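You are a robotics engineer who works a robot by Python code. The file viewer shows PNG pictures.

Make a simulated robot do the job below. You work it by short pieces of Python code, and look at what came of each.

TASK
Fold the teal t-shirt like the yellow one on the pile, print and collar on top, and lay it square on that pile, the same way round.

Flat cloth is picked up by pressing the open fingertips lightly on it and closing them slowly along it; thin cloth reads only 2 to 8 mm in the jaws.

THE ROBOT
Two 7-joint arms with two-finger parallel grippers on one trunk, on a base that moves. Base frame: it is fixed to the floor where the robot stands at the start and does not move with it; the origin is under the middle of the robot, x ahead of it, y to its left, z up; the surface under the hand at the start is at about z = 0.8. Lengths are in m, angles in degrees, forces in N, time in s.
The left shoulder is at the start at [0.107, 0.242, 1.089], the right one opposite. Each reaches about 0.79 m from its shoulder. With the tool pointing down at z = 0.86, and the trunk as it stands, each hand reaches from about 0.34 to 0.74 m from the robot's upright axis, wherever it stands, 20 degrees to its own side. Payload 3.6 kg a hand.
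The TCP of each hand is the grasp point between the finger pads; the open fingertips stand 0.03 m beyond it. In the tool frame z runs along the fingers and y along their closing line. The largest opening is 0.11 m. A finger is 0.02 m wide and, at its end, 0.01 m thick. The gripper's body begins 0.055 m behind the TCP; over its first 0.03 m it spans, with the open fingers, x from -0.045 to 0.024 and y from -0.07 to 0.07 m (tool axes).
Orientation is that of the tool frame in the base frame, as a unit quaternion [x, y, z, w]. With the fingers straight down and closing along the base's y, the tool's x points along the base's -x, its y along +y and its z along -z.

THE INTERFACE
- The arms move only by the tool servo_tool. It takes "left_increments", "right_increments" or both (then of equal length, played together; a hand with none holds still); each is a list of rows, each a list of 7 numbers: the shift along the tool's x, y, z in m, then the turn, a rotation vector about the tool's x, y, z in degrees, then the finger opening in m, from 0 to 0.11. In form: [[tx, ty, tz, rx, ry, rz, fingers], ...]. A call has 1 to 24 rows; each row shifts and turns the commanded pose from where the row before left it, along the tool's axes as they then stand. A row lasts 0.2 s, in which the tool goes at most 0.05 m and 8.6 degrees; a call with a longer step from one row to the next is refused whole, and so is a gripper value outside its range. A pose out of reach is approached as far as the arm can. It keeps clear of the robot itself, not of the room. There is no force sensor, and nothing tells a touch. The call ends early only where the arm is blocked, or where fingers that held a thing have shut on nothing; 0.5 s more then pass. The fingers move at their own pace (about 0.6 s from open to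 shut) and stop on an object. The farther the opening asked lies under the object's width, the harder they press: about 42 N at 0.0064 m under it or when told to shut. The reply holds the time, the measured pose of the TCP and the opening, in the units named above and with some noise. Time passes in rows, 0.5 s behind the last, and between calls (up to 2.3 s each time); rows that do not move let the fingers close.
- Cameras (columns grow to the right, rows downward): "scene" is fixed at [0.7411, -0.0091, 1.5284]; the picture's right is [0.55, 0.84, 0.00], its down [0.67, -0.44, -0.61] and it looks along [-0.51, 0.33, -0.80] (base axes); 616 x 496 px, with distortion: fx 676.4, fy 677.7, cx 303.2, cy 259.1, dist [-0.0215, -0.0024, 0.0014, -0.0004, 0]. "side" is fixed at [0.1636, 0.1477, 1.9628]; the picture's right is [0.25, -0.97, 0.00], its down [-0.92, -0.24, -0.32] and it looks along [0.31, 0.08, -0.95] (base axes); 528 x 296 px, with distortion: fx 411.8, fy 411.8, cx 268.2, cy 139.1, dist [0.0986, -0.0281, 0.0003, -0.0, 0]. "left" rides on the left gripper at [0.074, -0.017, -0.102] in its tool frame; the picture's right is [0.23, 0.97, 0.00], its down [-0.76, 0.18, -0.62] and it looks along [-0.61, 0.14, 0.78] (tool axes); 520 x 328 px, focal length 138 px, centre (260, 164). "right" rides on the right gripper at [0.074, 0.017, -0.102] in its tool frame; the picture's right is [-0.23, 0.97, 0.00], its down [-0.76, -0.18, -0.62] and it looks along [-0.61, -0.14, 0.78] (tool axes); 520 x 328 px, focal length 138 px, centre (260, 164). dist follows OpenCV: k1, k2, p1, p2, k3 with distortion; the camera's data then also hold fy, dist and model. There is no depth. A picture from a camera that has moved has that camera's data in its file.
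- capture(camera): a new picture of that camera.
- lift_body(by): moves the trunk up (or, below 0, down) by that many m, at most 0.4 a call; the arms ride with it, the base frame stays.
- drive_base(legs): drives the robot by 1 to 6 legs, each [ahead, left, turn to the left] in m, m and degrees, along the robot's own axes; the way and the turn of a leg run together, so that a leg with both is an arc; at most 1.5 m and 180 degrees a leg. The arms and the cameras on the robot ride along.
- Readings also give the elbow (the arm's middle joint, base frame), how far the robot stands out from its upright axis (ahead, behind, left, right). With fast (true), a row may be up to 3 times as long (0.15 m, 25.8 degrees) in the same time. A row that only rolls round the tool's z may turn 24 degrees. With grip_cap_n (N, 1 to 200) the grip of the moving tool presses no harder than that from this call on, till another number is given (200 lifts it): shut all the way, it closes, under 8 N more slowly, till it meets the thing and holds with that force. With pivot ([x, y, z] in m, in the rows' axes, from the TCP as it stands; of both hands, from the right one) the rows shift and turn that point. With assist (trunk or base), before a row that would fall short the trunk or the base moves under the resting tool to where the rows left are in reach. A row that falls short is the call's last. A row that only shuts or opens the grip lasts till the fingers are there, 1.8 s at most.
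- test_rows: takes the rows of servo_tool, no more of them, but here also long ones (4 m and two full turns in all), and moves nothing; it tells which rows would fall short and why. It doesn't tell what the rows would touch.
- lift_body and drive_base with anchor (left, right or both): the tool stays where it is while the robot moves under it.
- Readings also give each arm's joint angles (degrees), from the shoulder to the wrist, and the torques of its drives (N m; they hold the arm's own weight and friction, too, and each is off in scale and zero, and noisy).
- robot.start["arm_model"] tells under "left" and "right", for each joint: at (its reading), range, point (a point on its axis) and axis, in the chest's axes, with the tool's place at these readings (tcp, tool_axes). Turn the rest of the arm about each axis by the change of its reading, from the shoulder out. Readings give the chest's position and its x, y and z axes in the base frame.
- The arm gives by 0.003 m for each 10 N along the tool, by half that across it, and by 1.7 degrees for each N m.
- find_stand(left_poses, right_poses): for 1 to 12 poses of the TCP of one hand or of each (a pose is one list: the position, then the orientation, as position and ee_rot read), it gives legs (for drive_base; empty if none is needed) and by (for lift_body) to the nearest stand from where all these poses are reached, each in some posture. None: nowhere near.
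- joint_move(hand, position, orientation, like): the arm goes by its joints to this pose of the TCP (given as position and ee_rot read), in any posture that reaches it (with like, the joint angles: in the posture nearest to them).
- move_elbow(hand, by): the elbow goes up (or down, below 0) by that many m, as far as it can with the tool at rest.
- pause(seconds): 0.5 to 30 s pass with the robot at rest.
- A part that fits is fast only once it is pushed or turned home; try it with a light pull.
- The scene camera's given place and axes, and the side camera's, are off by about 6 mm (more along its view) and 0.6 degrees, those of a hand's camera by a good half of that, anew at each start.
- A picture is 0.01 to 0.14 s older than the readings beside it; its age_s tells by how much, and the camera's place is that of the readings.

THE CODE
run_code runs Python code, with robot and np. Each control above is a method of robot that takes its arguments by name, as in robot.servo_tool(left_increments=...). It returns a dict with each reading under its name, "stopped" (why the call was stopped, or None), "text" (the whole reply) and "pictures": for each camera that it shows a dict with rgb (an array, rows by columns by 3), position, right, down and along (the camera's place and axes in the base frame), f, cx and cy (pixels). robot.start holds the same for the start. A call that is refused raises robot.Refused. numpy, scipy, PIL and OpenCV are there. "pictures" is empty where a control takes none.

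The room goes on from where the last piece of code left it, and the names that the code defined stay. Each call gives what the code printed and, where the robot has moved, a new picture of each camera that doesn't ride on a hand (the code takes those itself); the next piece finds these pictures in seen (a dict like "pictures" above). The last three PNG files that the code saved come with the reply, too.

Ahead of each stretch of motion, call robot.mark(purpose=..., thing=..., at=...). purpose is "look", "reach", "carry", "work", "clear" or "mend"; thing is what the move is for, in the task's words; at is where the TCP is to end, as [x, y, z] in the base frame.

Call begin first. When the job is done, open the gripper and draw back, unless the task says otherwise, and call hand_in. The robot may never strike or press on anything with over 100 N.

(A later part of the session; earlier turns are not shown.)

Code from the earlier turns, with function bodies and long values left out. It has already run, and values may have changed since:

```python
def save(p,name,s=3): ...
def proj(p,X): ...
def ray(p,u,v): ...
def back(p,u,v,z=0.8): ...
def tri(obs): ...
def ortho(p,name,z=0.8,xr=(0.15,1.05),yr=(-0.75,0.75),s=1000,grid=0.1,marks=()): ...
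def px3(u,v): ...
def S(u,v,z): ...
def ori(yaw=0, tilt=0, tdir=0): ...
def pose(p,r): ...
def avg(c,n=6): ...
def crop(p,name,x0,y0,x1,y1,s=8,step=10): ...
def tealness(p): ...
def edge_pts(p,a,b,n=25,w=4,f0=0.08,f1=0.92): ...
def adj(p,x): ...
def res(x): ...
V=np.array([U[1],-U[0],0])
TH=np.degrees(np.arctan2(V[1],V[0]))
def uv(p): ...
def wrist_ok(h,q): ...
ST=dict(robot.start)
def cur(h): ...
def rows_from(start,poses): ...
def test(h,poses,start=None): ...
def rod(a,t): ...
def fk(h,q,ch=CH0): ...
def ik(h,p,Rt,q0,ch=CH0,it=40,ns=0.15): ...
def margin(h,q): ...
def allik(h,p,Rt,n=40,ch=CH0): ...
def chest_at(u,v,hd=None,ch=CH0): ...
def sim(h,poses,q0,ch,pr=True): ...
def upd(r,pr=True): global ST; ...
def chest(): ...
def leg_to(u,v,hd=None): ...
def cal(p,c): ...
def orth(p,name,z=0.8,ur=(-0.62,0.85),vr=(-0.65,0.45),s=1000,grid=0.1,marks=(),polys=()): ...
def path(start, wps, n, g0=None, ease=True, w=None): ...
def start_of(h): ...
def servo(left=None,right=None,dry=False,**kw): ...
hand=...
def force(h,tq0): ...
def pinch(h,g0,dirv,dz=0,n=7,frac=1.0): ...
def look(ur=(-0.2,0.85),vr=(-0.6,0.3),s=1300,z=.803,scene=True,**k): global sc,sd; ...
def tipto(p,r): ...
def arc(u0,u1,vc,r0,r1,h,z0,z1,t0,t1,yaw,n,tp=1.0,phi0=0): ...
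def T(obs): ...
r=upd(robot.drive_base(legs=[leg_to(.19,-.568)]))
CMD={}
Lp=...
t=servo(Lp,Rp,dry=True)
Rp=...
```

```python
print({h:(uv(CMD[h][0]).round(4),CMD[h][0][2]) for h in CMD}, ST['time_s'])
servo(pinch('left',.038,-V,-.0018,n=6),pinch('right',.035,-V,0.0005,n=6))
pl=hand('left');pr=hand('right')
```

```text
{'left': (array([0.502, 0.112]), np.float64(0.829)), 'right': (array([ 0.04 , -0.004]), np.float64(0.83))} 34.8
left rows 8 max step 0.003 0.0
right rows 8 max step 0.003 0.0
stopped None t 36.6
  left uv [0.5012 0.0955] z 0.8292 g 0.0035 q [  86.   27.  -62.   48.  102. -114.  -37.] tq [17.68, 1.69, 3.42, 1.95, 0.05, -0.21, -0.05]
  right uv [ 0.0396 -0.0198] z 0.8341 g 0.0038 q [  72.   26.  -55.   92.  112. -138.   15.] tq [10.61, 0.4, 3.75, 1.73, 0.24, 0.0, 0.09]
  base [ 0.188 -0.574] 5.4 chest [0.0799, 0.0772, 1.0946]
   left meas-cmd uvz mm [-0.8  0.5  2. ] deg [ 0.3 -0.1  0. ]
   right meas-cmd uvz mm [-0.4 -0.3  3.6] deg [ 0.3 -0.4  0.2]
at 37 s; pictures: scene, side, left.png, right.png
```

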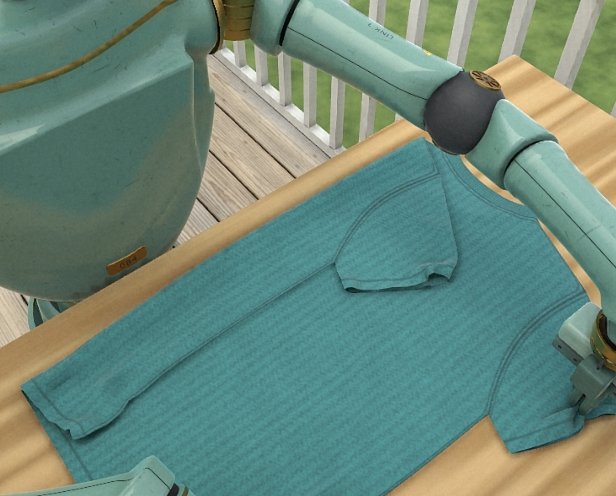

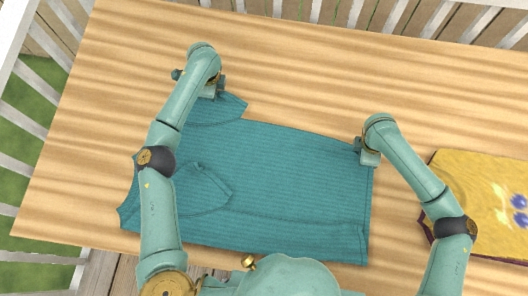

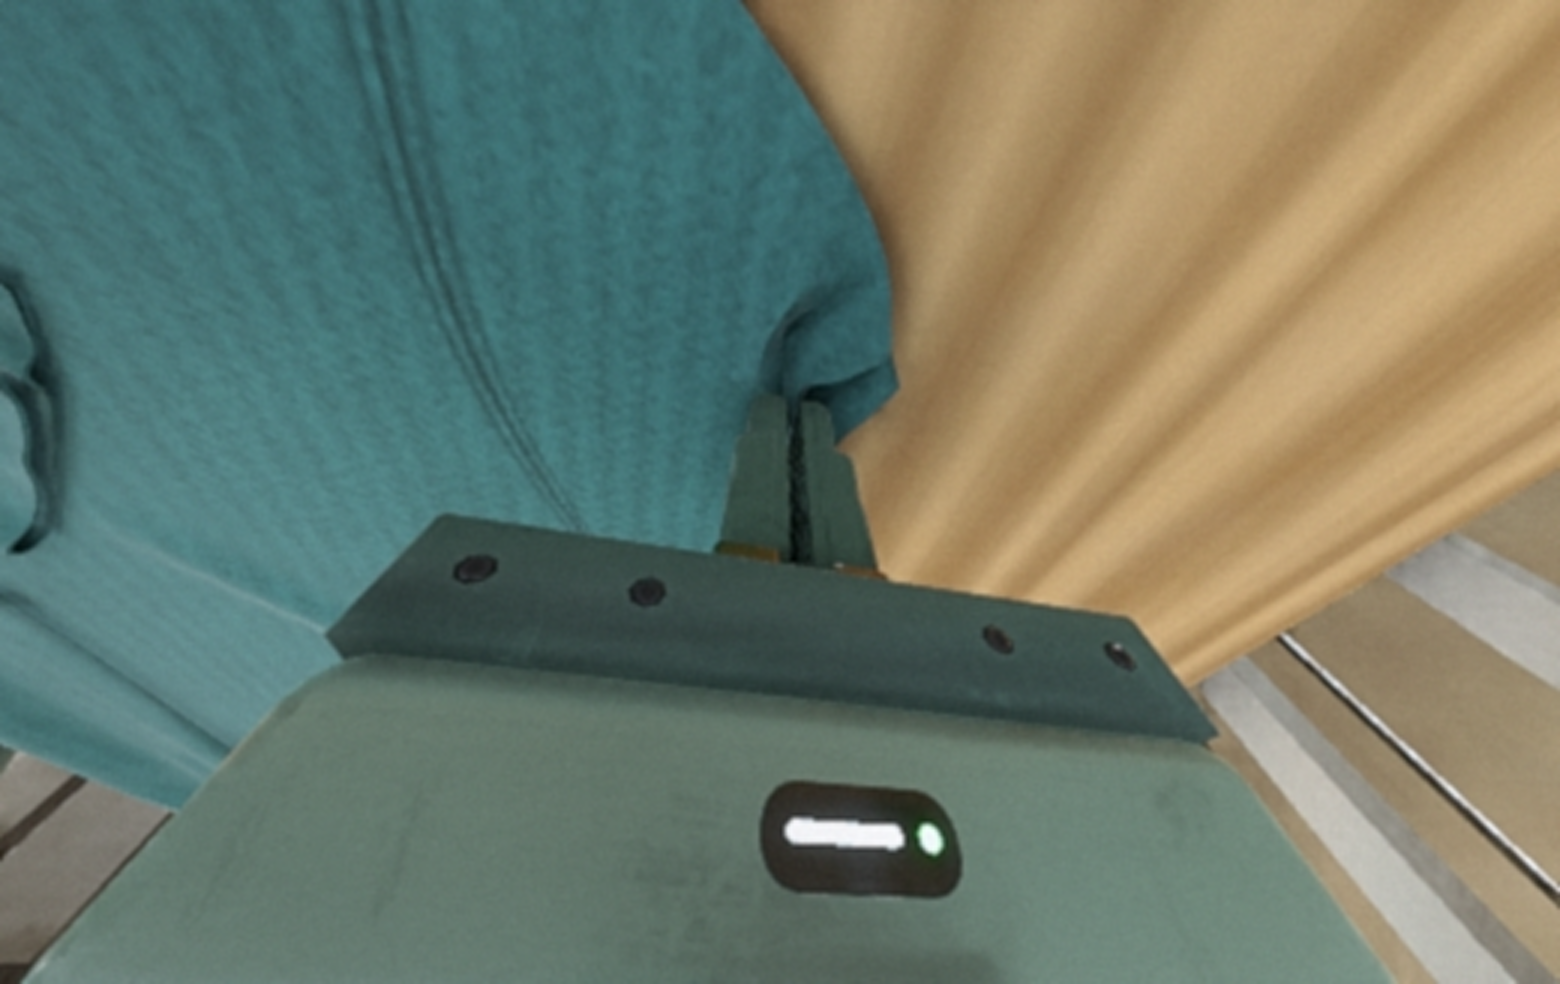

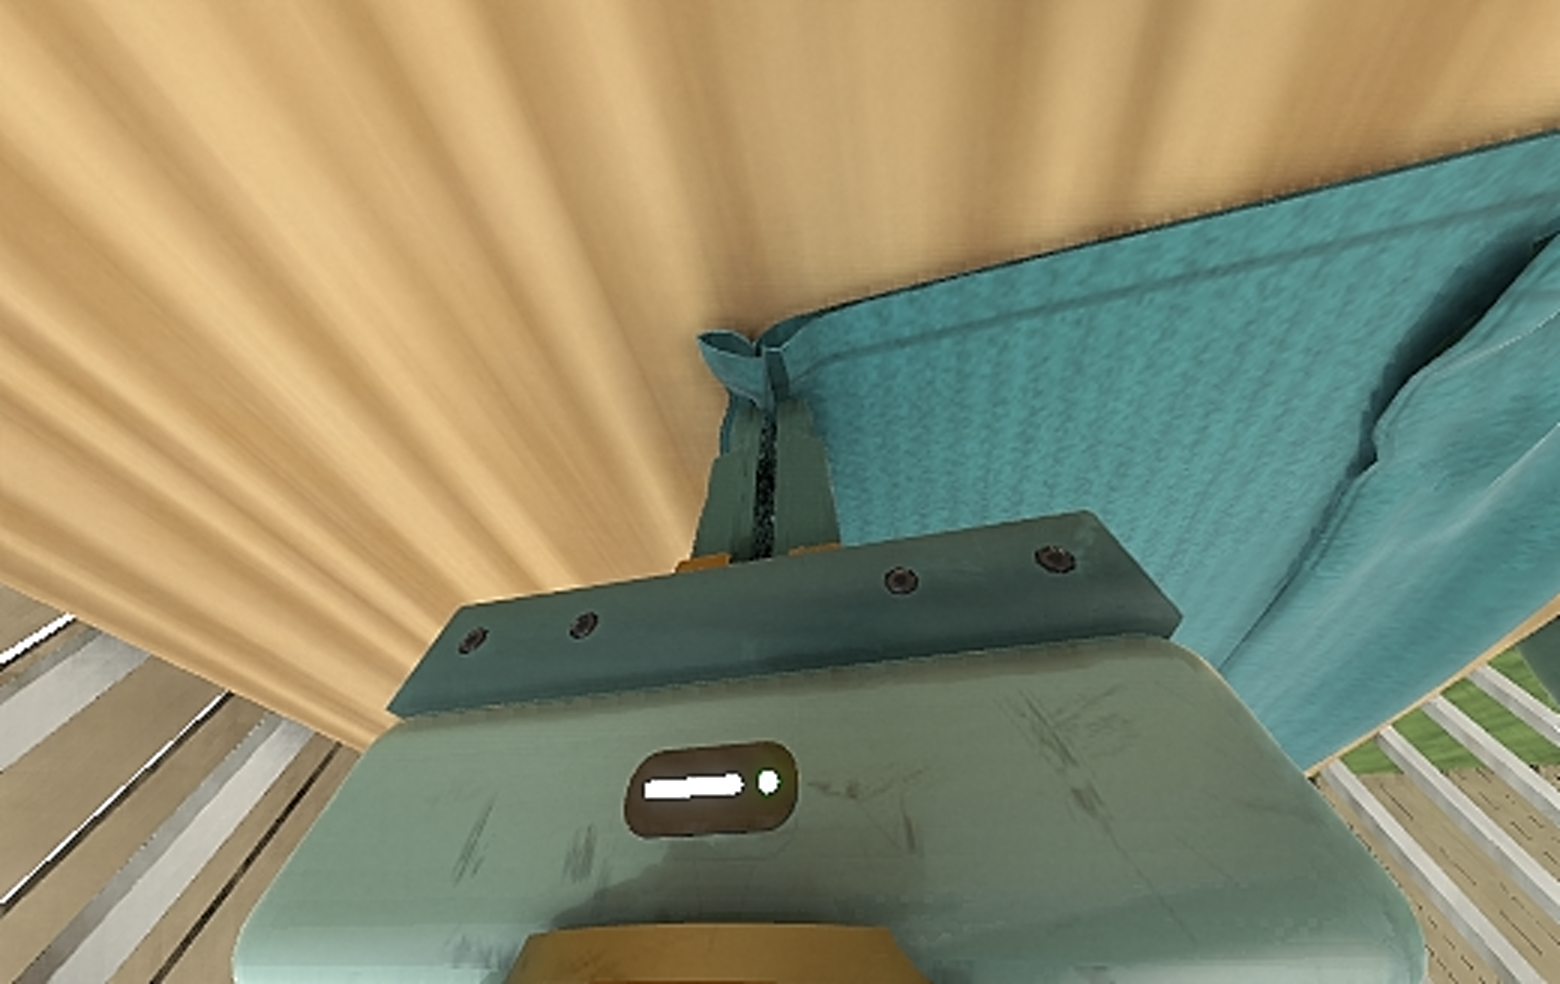

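```python
def arc2(u0,u1,v0,v1,h,z0,z1,t0,t1,yaw,n):
    k=np.arange(n)+.5; vel=np.minimum(1,np.minimum(k+.5,n-k+.5)/2.6); t=np.cumsum(vel)/vel.sum(); out=[]
    for a in t:
        ph=np.pi*a; v=v0+(v1-v0)*(1-np.cos(ph))/2; z=z0+(z1-z0)*a+h*np.sin(ph)
        r=ori(yaw,t0+(t1-t0)*a,TH); out.append((tipto(S(u0+(u1-u0)*a,v,z),r),r,0))
    return out
Lp=arc2(.502,.502,.095,-.194,.125,.799,.828,0,0,TH-90,16)
Rp=arc2(.04,.04,-.0195,-.094,.038,.803,.826,0,0,TH+90,16)
t=servo(Lp,Rp,dry=True)
if 'short' not in t:
    robot.mark(purpose='work',thing='teal t-shirt: fold the far side in',at=list(map(float,Lp[-1][0])))
    servo(Lp,Rp); look(vr=(-.48,.15)); pr=hand('right')
```

```text
left rows 16 max step 0.032 0.0
right rows 16 max step 0.010 0.0
every row is in reach
left rows 16 max step 0.032 0.0
right rows 16 max step 0.010 0.0
stopped None t 40.5
  left uv [ 0.5025 -0.1943] z 0.8583 g 0.0035 q [  78.   76.  -71.  135.  116. -109.    2.] tq [9.01, 4.35, 5.19, 1.06, 0.06, -0.12, 0.02]
  right uv [ 0.0398 -0.0953] z 0.8565 g 0.0035 q [  74.   35.  -61.  112.  123. -138.   31.] tq [11.97, 1.29, 6.41, 2.43, -0.09, -0.01, 0.04]
  base [ 0.188 -0.574] 5.4 chest [0.0806, 0.0772, 1.0941]
   left meas-cmd uvz mm [ 0.5 -0.3  0.3] deg [-0.1 -0.1 -0.1]
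   right meas-cmd uvz mm [-0.2 -1.3  0.5] deg [-0.1 -0.1  0.2]
at 43 s; pictures: scene, side, o_side.png, scene.png, right.png
```

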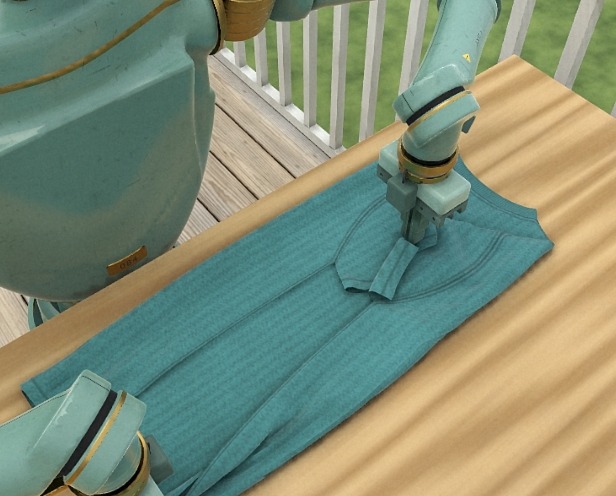

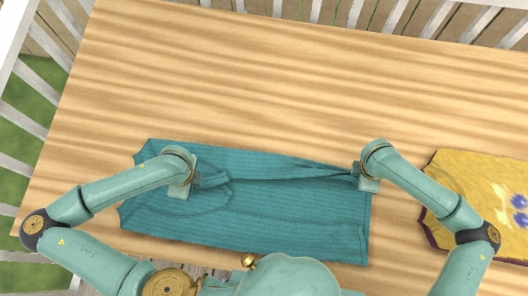

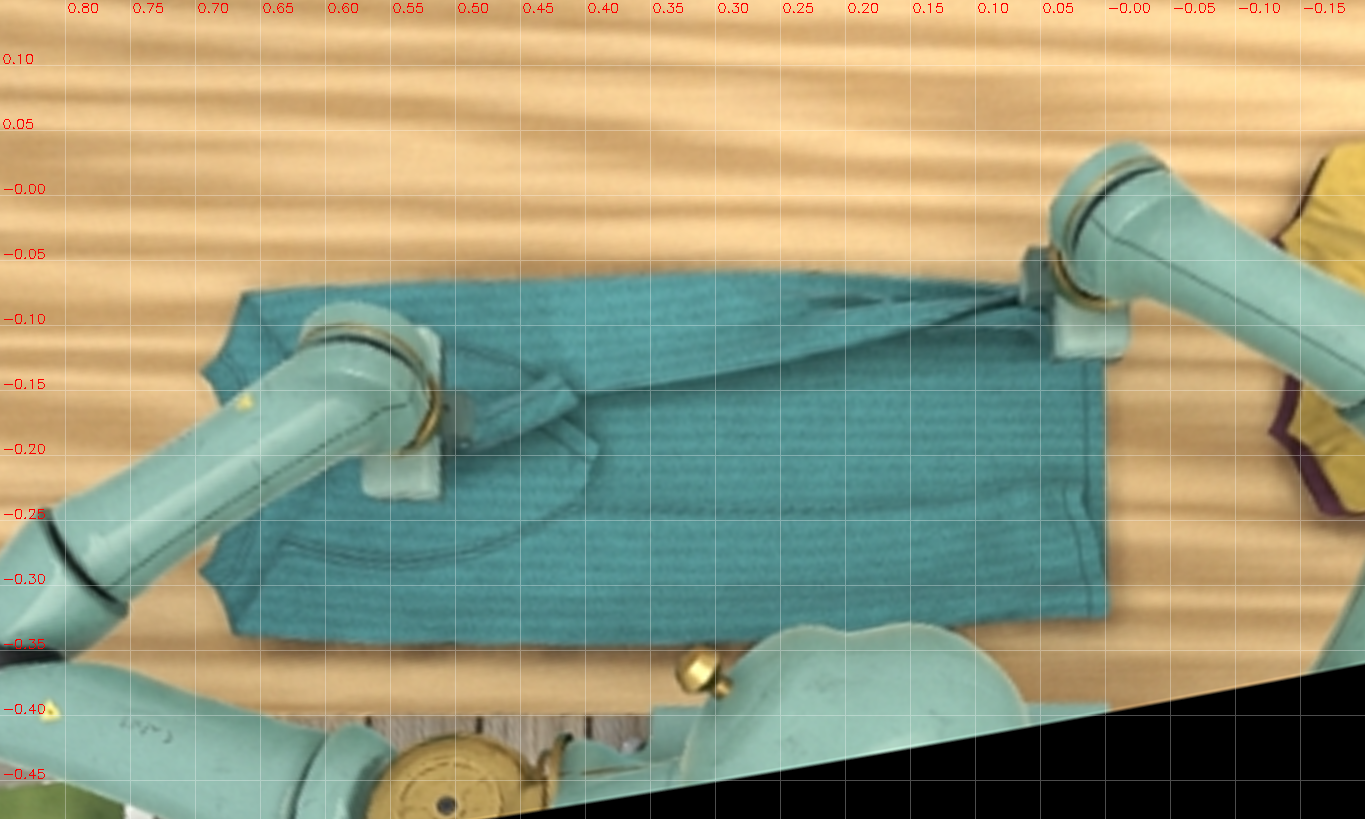

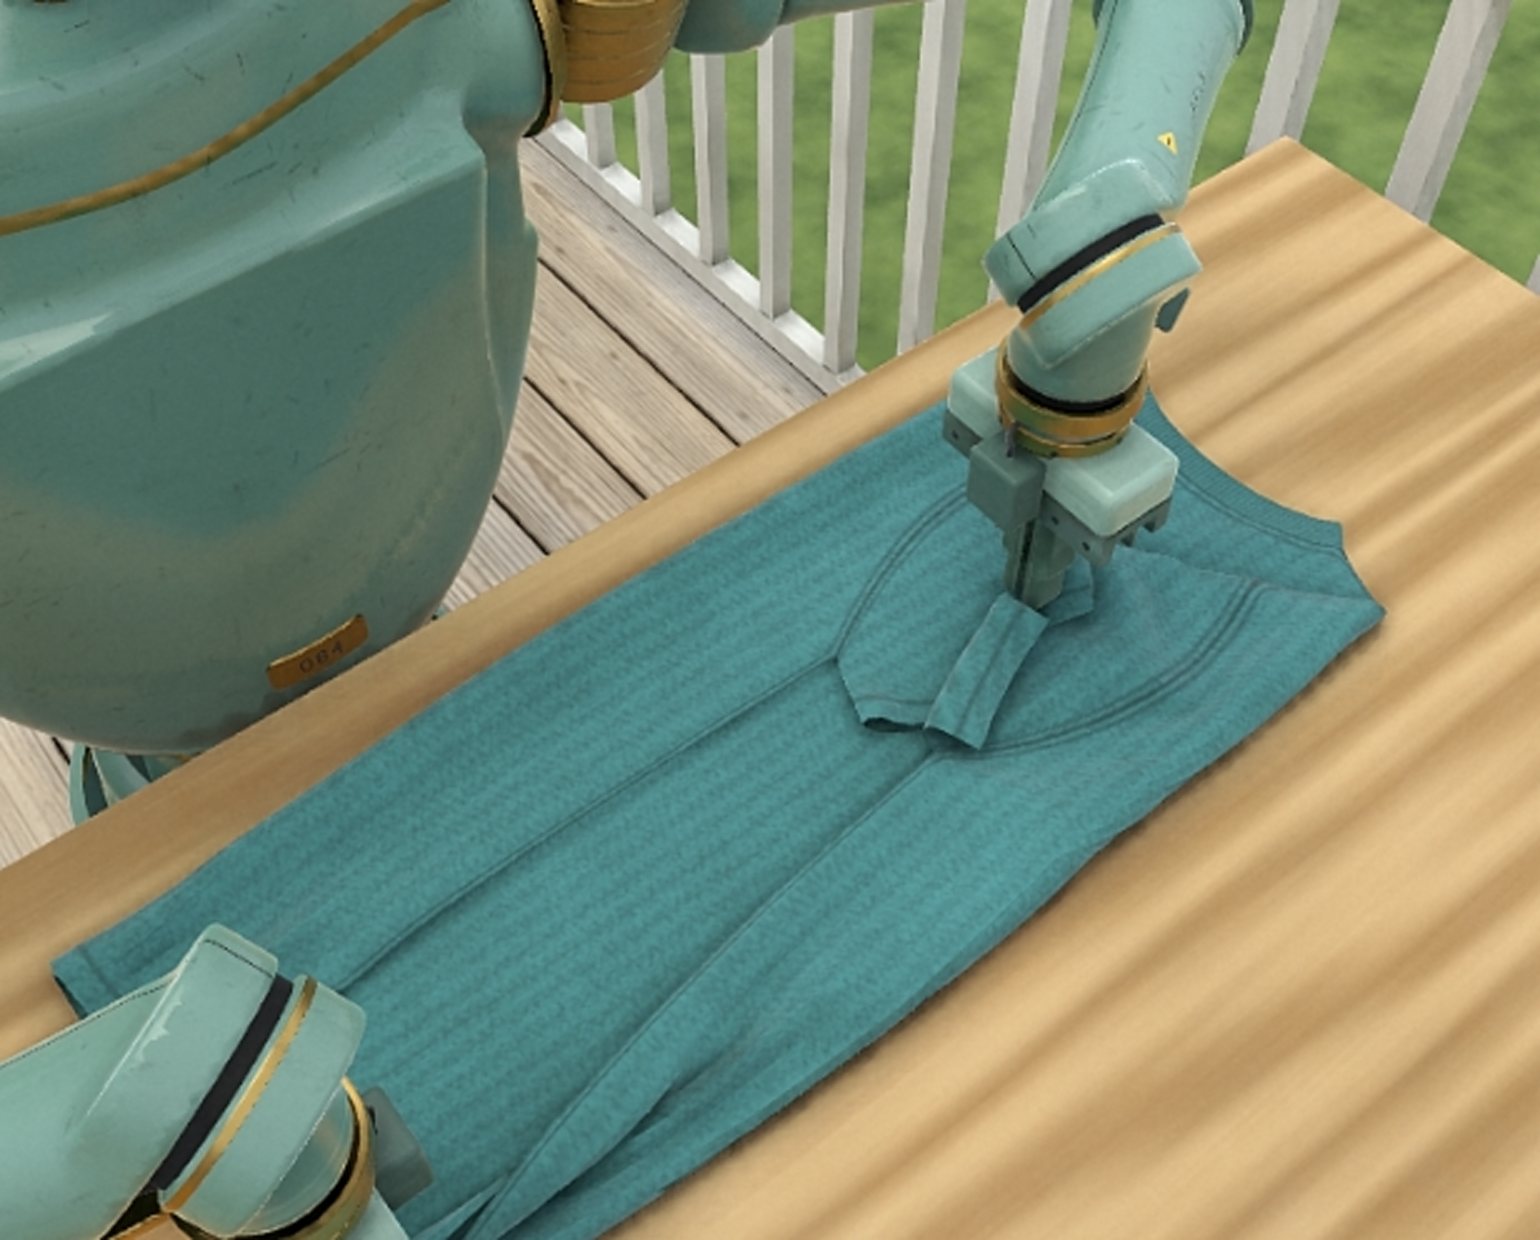

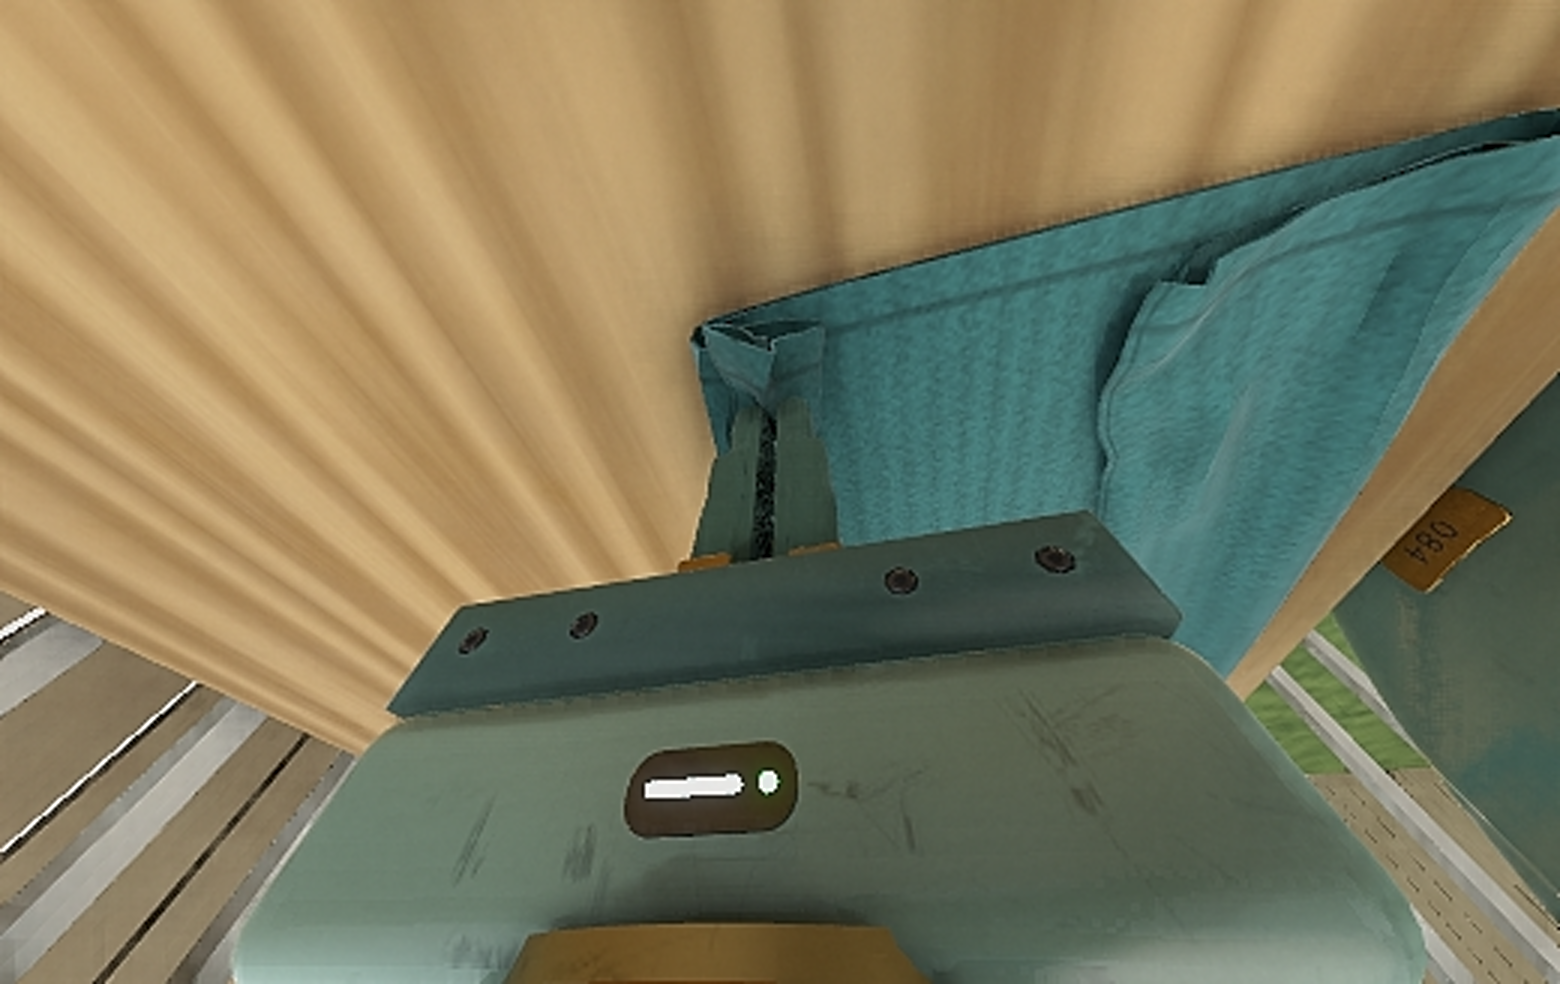

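```python
robot.mark(purpose='clear',thing='teal t-shirt, far side',at=list(map(float,S(.47,-.25,.91))))
def tp(u,v,z,r,g): return (tipto(S(u,v,z),r),r,g)
l0=ori(TH-90);l1=ori(TH-90,-8,TH);l2=ori(TH-90,-18,TH)
Lp=[tp(.502,-.187,.829,l0,.018),tp(.502,-.175,.830,ori(TH-90,-3,TH),.042)]
Lp+=path(Lp[-1][:2],[tp(.497,-.185,.822,l1,.042),tp(.47,-.272,.823,l2,.03),tp(.465,-.268,.885,ori(TH-90,-15,TH),.03)],13,g0=.042)
r0=ori(TH+90);r1=ori(TH+90,-8,TH);r2=ori(TH+90,-12,TH)
Rp=[tp(.04,-.089,.826,r0,.014),tp(.04,-.083,.826,ori(TH+90,-3,TH),.028)]
Rp+=path(Rp[-1][:2],[tp(.042,-.10,.818,r1,.028),tp(.042,-.185,.815,r2,.02),tp(.04,-.195,.88,r1,.03)],13,g0=.028)
t=servo(Lp,Rp,dry=True)
if 'short' not in t:
    servo(Lp,Rp); look(vr=(-.48,.15)); pr=hand('right')
```

```text
left rows 15 max step 0.020 3.0
right rows 15 max step 0.019 3.0
every row is in reach
left rows 15 max step 0.020 3.0
right rows 15 max step 0.019 3.0
stopped None t 46.6
  left uv [ 0.4653 -0.2603] z 0.9143 g 0.0294 q [  93.   72.  -76.  140.  149. -125.   24.] tq [8.39, 1.74, 4.79, 0.19, 0.21, 0.04, -0.1]
  right uv [ 0.0393 -0.1916] z 0.91 g 0.0291 q [  86.   41.  -69.  129.  143. -134.   47.] tq [10.63, 0.35, 5.96, 0.6, 0.11, 0.06, 0.03]
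  base [ 0.188 -0.574] 5.4 chest [0.0806, 0.0774, 1.0944]
   left meas-cmd uvz mm [ 0.3 -0.1  0.3] deg [ 0.3 -0.   0. ]
   right meas-cmd uvz mm [-0.7 -0.8  0.3] deg [ 0.4 -0.1 -0.1]
at 47 s; pictures: scene, side, o_side.png, scene.png, right.png
```

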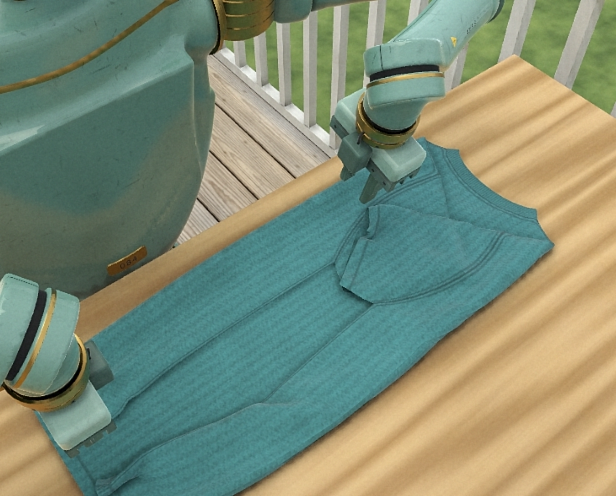

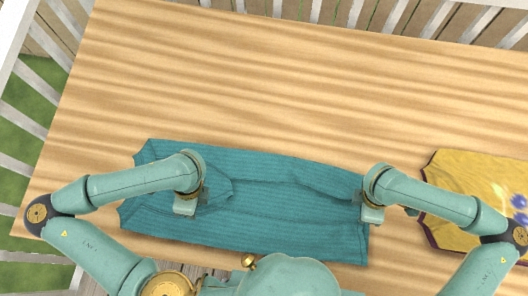

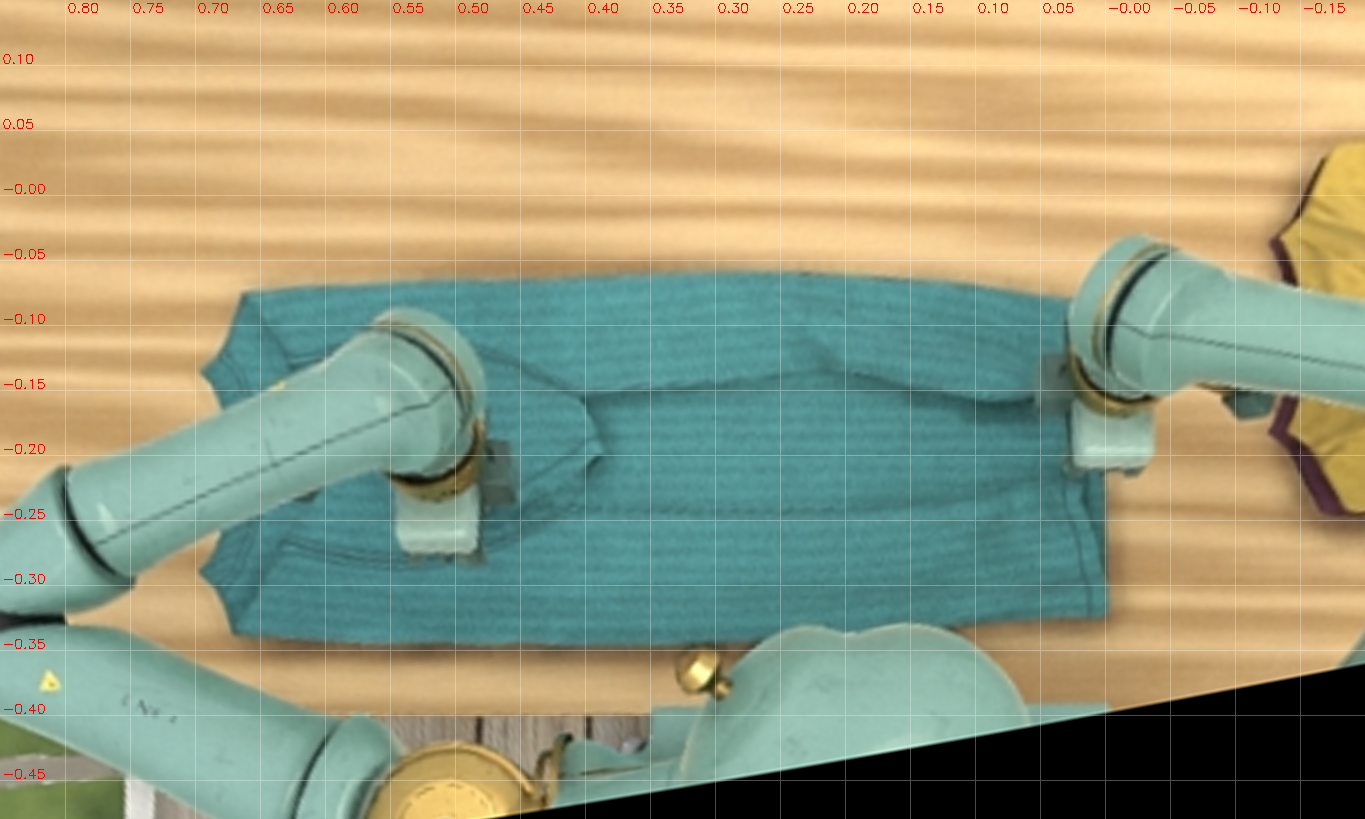

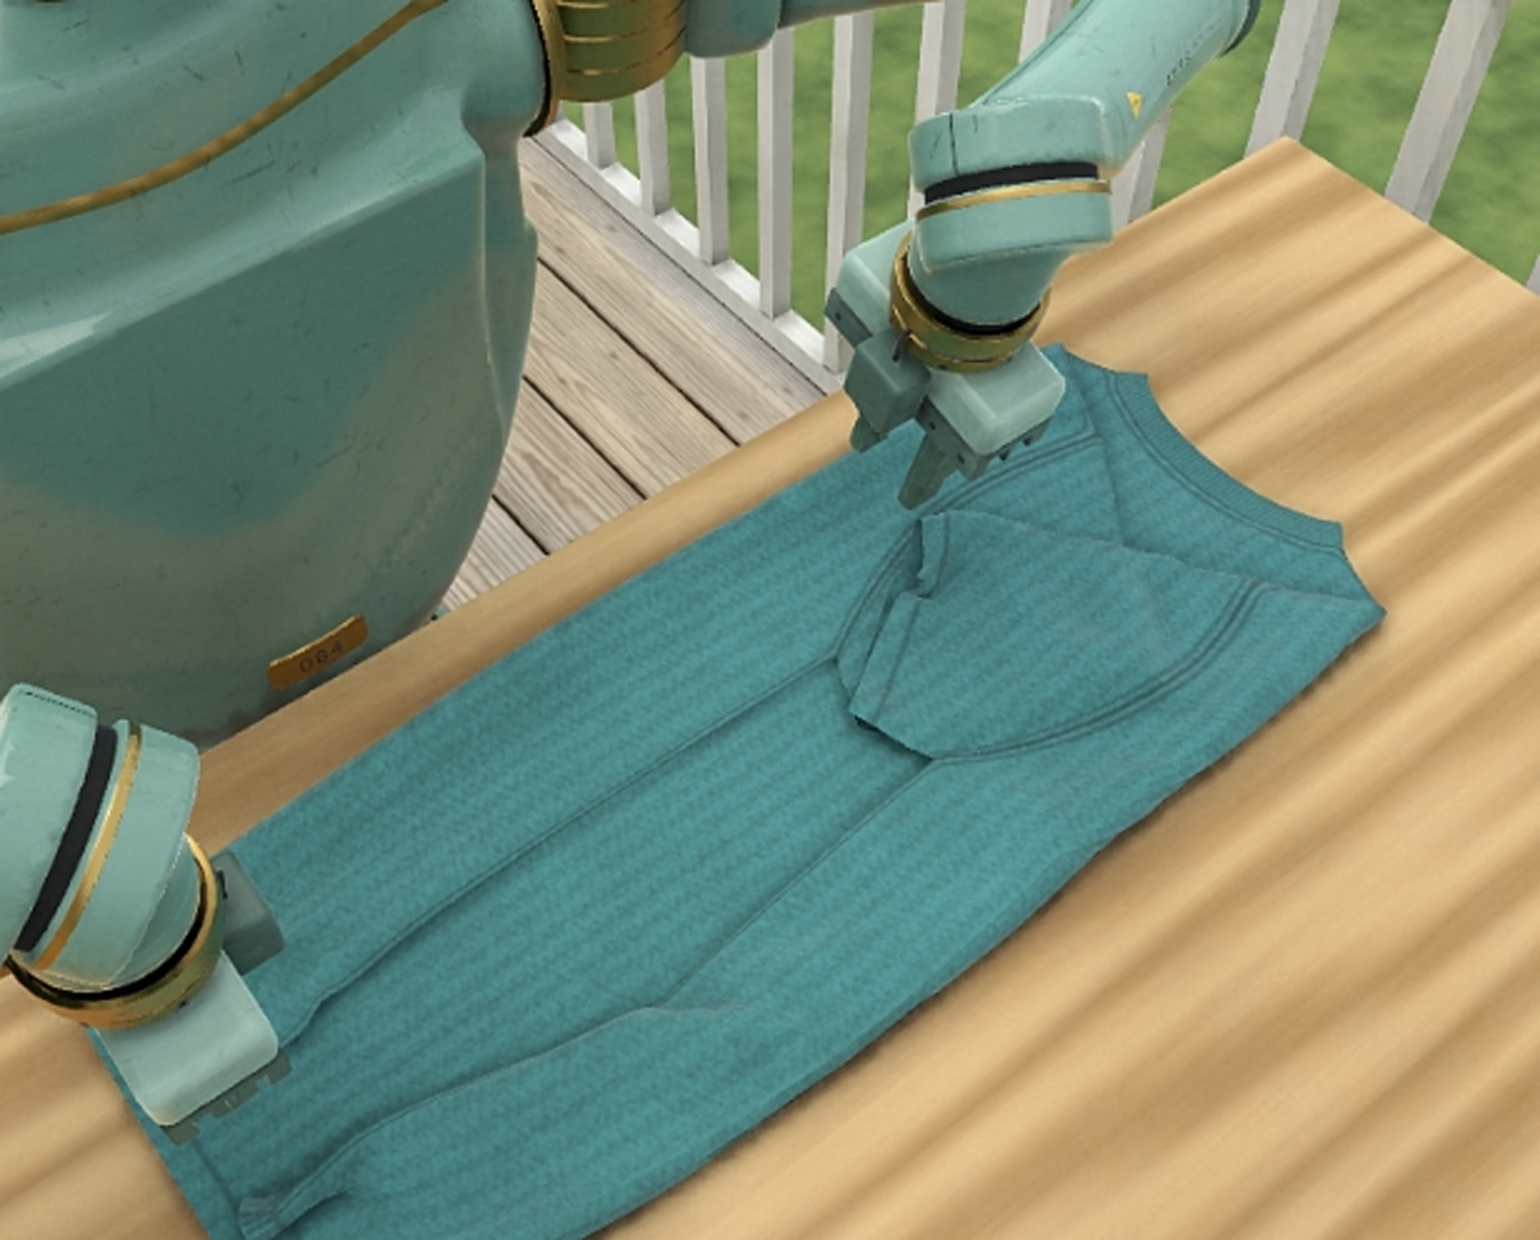

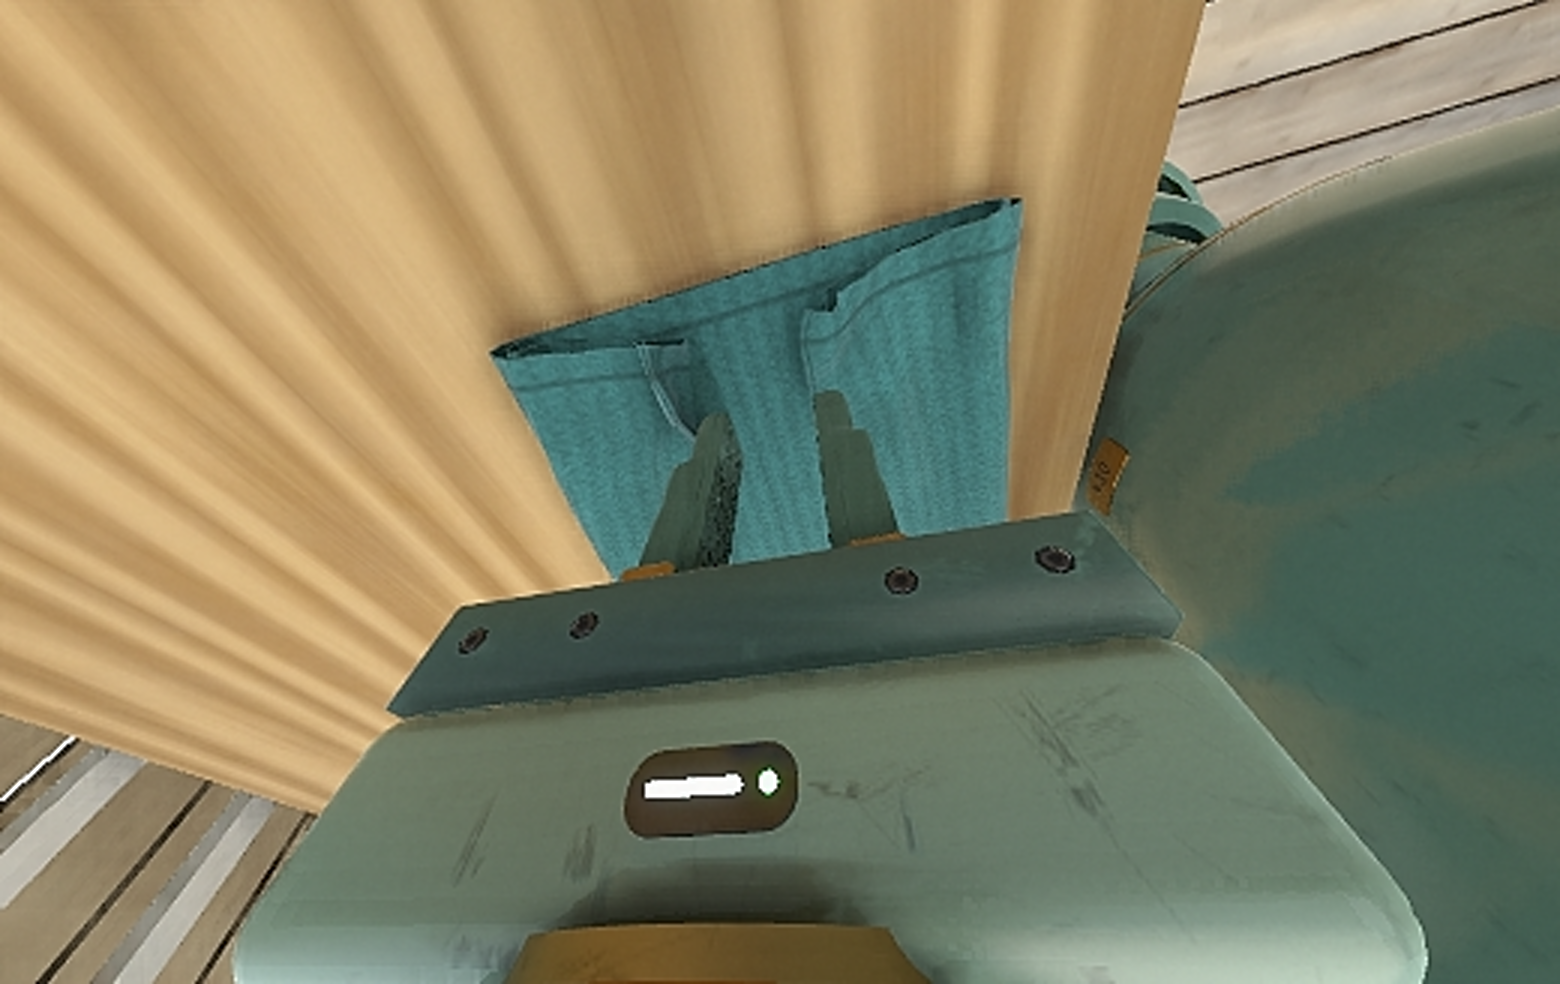

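```python
qL0=ST['left_joint angles'];qR0=ST['right_joint angles']
oL=ori(TH-180);oR=ori(TH)
print('start of half fold'); ch=chest_at(.085,-.68)
qL=sim('left',[(S(.25,-.2,.92),ori(TH-130)),(S(.033,-.1,.88),oL),(S(.033,-.1,.83),oL),(S(.08,-.1,.96),oL),(S(.13,-.1,1.0),oL)],qL0,ch)
qR=sim('right',[(S(0,-.3,.92),ori(TH+45)),(S(.033,-.305,.88),oR),(S(.033,-.305,.83),oR),(S(.08,-.305,.96),oR),(S(.13,-.305,1.0),oR)],qR0,ch)
print('end of half fold'); ch=chest_at(.42,-.68)
qL=sim('left',[(S(.465,-.1,1.0),oL),(S(.6,-.1,.86),oL),(S(.68,-.1,.85),oL),(S(.5,-.1,.92),oL),(S(.36,-.09,.84),oL)],qL[-1],ch)
qR=sim('right',[(S(.465,-.305,1.0),oR),(S(.6,-.305,.86),oR),(S(.68,-.305,.85),oR),(S(.5,-.305,.92),oR),(S(.36,-.32,.84),oR)],qR[-1],ch)
print('lift')
for tl in (0,30,50):
  print(tl)
  sim('left',[(S(.42,-.09,1.0),ori(TH-180,tl/2,TH)),(S(.45,-.09,1.22),ori(TH-180,tl,TH))],qL[-1],ch)
  sim('right',[(S(.42,-.32,1.0),ori(TH,tl/2,TH)),(S(.45,-.32,1.22),ori(TH,tl,TH))],qR[-1],ch)
```

```text
start of half fold
   l [ 0.25 -0.2 ] 0.92 [ 102.   42.  -84.  113.  130. -117.  -20.] err 0.000 0.0 m 31.0 elb [ 0.51 -0.32] 1.08
   l [ 0.03 -0.1 ] 0.88 [  96.   -5.  -79.   56.  116. -117.  -81.] err 0.000 0.0 m 18.0 elb [ 0.27 -0.27] 1.05
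   l [ 0.03 -0.1 ] 0.83 [  91.   -6.  -81.   54.  110. -110.  -85.] err 0.000 0.0 m 17.0 elb [ 0.27 -0.27] 1.03
   l [ 0.08 -0.1 ] 0.96 [ 107.    4.  -83.   65.  131. -121.  -77.] err 0.000 0.0 m 27.0 elb [ 0.32 -0.26] 1.11
   l [ 0.13 -0.1 ] 1.0 [ 114.   12.  -86.   71.  139. -122.  -78.] err 0.000 0.0 m 25.0 elb [ 0.36 -0.27] 1.14
   r [ 0.  -0.3] 0.92 [ 109.   30.  -90.  128.  129. -108.   87.] err 0.000 0.0 m 16.0 elb [-0.29 -0.29] 1.11
   r [ 0.03 -0.3 ] 0.88 [ 113.   22. -103.  125.  119.  -93.  129.] err 0.000 0.0 m 19.0 elb [-0.25 -0.28] 1.13
   r [ 0.03 -0.3 ] 0.83 [ 105.   22. -105.  124.  110.  -92.  130.] err 0.000 0.0 m 20.0 elb [-0.25 -0.27] 1.09
   r [ 0.08 -0.3 ] 0.96 [126.  14. -98. 117. 136. -94. 128.] err 0.000 0.0 m 27.0 elb [-0.2  -0.28] 1.2
   r [ 0.13 -0.3 ] 1.0 [129.   5. -94. 107. 144. -98. 129.] err 0.000 0.0 m 20.0 elb [-0.16 -0.29] 1.22
end of half fold
   l [ 0.46 -0.1 ] 1.0 [ 114.   12.  -87.   71.  140. -121.  -78.] err 0.000 0.0 m 24.0 elb [ 0.7  -0.27] 1.15
   l [ 0.6 -0.1] 0.86 [  96.   34.  -85.   86.  119. -110.  -92.] err 0.000 0.0 m 45.0 elb [ 0.81 -0.3 ] 1.05
   l [ 0.68 -0.1 ] 0.85 [  93.   43.  -83.   87.  117. -109. -102.] err 0.000 0.0 m 47.0 elb [ 0.86 -0.33] 1.05
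   l [ 0.5 -0.1] 0.92 [ 105.   19.  -87.   79.  128. -114.  -82.] err 0.000 0.0 m 36.0 elb [ 0.73 -0.27] 1.09
   l [ 0.36 -0.09] 0.84 [  94.   -9.  -83.   48.  112. -109.  -89.] err 0.000 0.0 m 14.0 elb [ 0.58 -0.27] 1.04
   r [ 0.46 -0.31] 1.0 [129.   5. -94. 107. 144. -99. 129.] err 0.000 0.0 m 20.0 elb [ 0.18 -0.29] 1.22
   r [ 0.6 -0.3] 0.86 [ 102.  -20.  -96.   79.  121. -102.  130.] err 0.000 0.0 m 3.0 elb [ 0.31 -0.29] 1.08
   r [ 0.68 -0.3 ] 0.85 [  94.  -23.  -90.   56.  115. -109.  126.] err 0.122 12.1 m 0.0 elb [ 0.33 -0.3 ] 1.04
   r [ 0.5 -0.3] 0.92 [115.  -1. -95. 103. 130. -99. 134.] err 0.000 0.0 m 22.0 elb [ 0.22 -0.27] 1.14
   r [ 0.36 -0.32] 0.84 [ 107.   23. -105.  128.  111.  -93.  133.] err 0.000 0.0 m 16.0 elb [ 0.08 -0.27] 1.1
lift
0
   l [ 0.42 -0.09] 1.0 [ 112.    2.  -83.   60.  137. -125.  -78.] err 0.000 0.0 m 25.0 elb [ 0.65 -0.26] 1.14
   l [ 0.45 -0.09] 1.22 [ 133.  -12.  -50.   19.  164. -164.  -33.] err 0.059 34.4 m 0.0 elb [ 0.58 -0.32] 1.25
   r [ 0.42 -0.32] 1.0 [131.  13. -95. 117. 143. -96. 129.] err 0.000 0.0 m 21.0 elb [ 0.13 -0.3 ] 1.23
   r [ 0.45 -0.32] 1.22 [ 156.    6.  -87.   80.  164. -130.  130.] err 0.076 23.6 m 0.0 elb [ 0.18 -0.38] 1.34
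30
   l [ 0.42 -0.09] 1.0 [ 112.    8.  -84.   77.  120. -114.  -74.] err 0.000 0.0 m 31.0 elb [ 0.68 -0.26] 1.14
   l [ 0.45 -0.09] 1.22 [ 136.    8.  -81.   67.  131. -124.  -78.] err 0.000 0.0 m 31.0 elb [ 0.68 -0.31] 1.26
   r [ 0.42 -0.32] 1.0 [138.  11. -98. 125. 131. -91. 138.] err 0.000 0.0 m 19.0 elb [ 0.15 -0.31] 1.26
   r [ 0.45 -0.32] 1.22 [ 158.    8.  -81.  100.  156. -120.  136.] err 0.000 0.0 m 8.0 elb [ 0.16 -0.39] 1.34
50
   l [ 0.42 -0.09] 1.0 [ 112.   11.  -86.   87.  109. -110.  -69.] err 0.000 0.0 m 34.0 elb [ 0.69 -0.26] 1.14
   l [ 0.45 -0.09] 1.22 [ 133.   15.  -80.   88.  108. -115.  -71.] err 0.000 0.0 m 37.0 elb [ 0.71 -0.31] 1.25
   r [ 0.42 -0.32] 1.0 [143.   8. -99. 130. 123. -90. 146.] err 0.000 0.0 m 14.0 elb [ 0.16 -0.33] 1.28
   r [ 0.45 -0.32] 1.22 [ 161.    7.  -81.  111.  140. -119.  145.] err 0.000 0.0 m 9.0 elb [ 0.17 -0.41] 1.35
at 47 s; pictures: none, as the robot has not moved
```

```python
robot.mark(purpose='reach',thing='teal t-shirt, hem corners',at=list(map(float,S(.033,-.10,.836))))
r=upd(robot.drive_base(legs=[leg_to(.08,-.69)])); CMD={}
look(vr=(-.48,.15),ur=(-.15,.75),s=1600,z=.808)
Lp=path(cur('left'),[(S(.2,-.2,.93),ori(TH-135),.04),(S(.045,-.105,.895),ori(TH-176),.045),(S(.033,-.10,.862),oL,.045)],17,g0=.03)
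Rp=path(cur('right'),[(S(.02,-.305,.895),ori(TH+8),.045),(S(.033,-.305,.862),oR,.045)],17,g0=.03)
t=servo(Lp,Rp,dry=True)
```

```text
stopped None t 48.0
  left uv [ 0.3515 -0.3754] z 0.915 g 0.0294 q [  93.   72.  -76.  141.  148. -125.   23.] tq [9.29, 1.92, 4.92, 0.26, 0.23, 0.01, -0.03]
  right uv [-0.0755 -0.3112] z 0.9103 g 0.0291 q [  86.   41.  -69.  129.  143. -134.   47.] tq [11.23, 0.19, 6.22, 0.69, 0.13, 0.12, 0.09]
  base [ 0.078 -0.692] 4.7 chest [-0.0272, -0.0442, 1.0946]
left rows 17 max step 0.034 6.6
right rows 17 max step 0.020 5.9
every row is in reach
at 48 s; pictures: scene, side, o_side.png, scene.png
```

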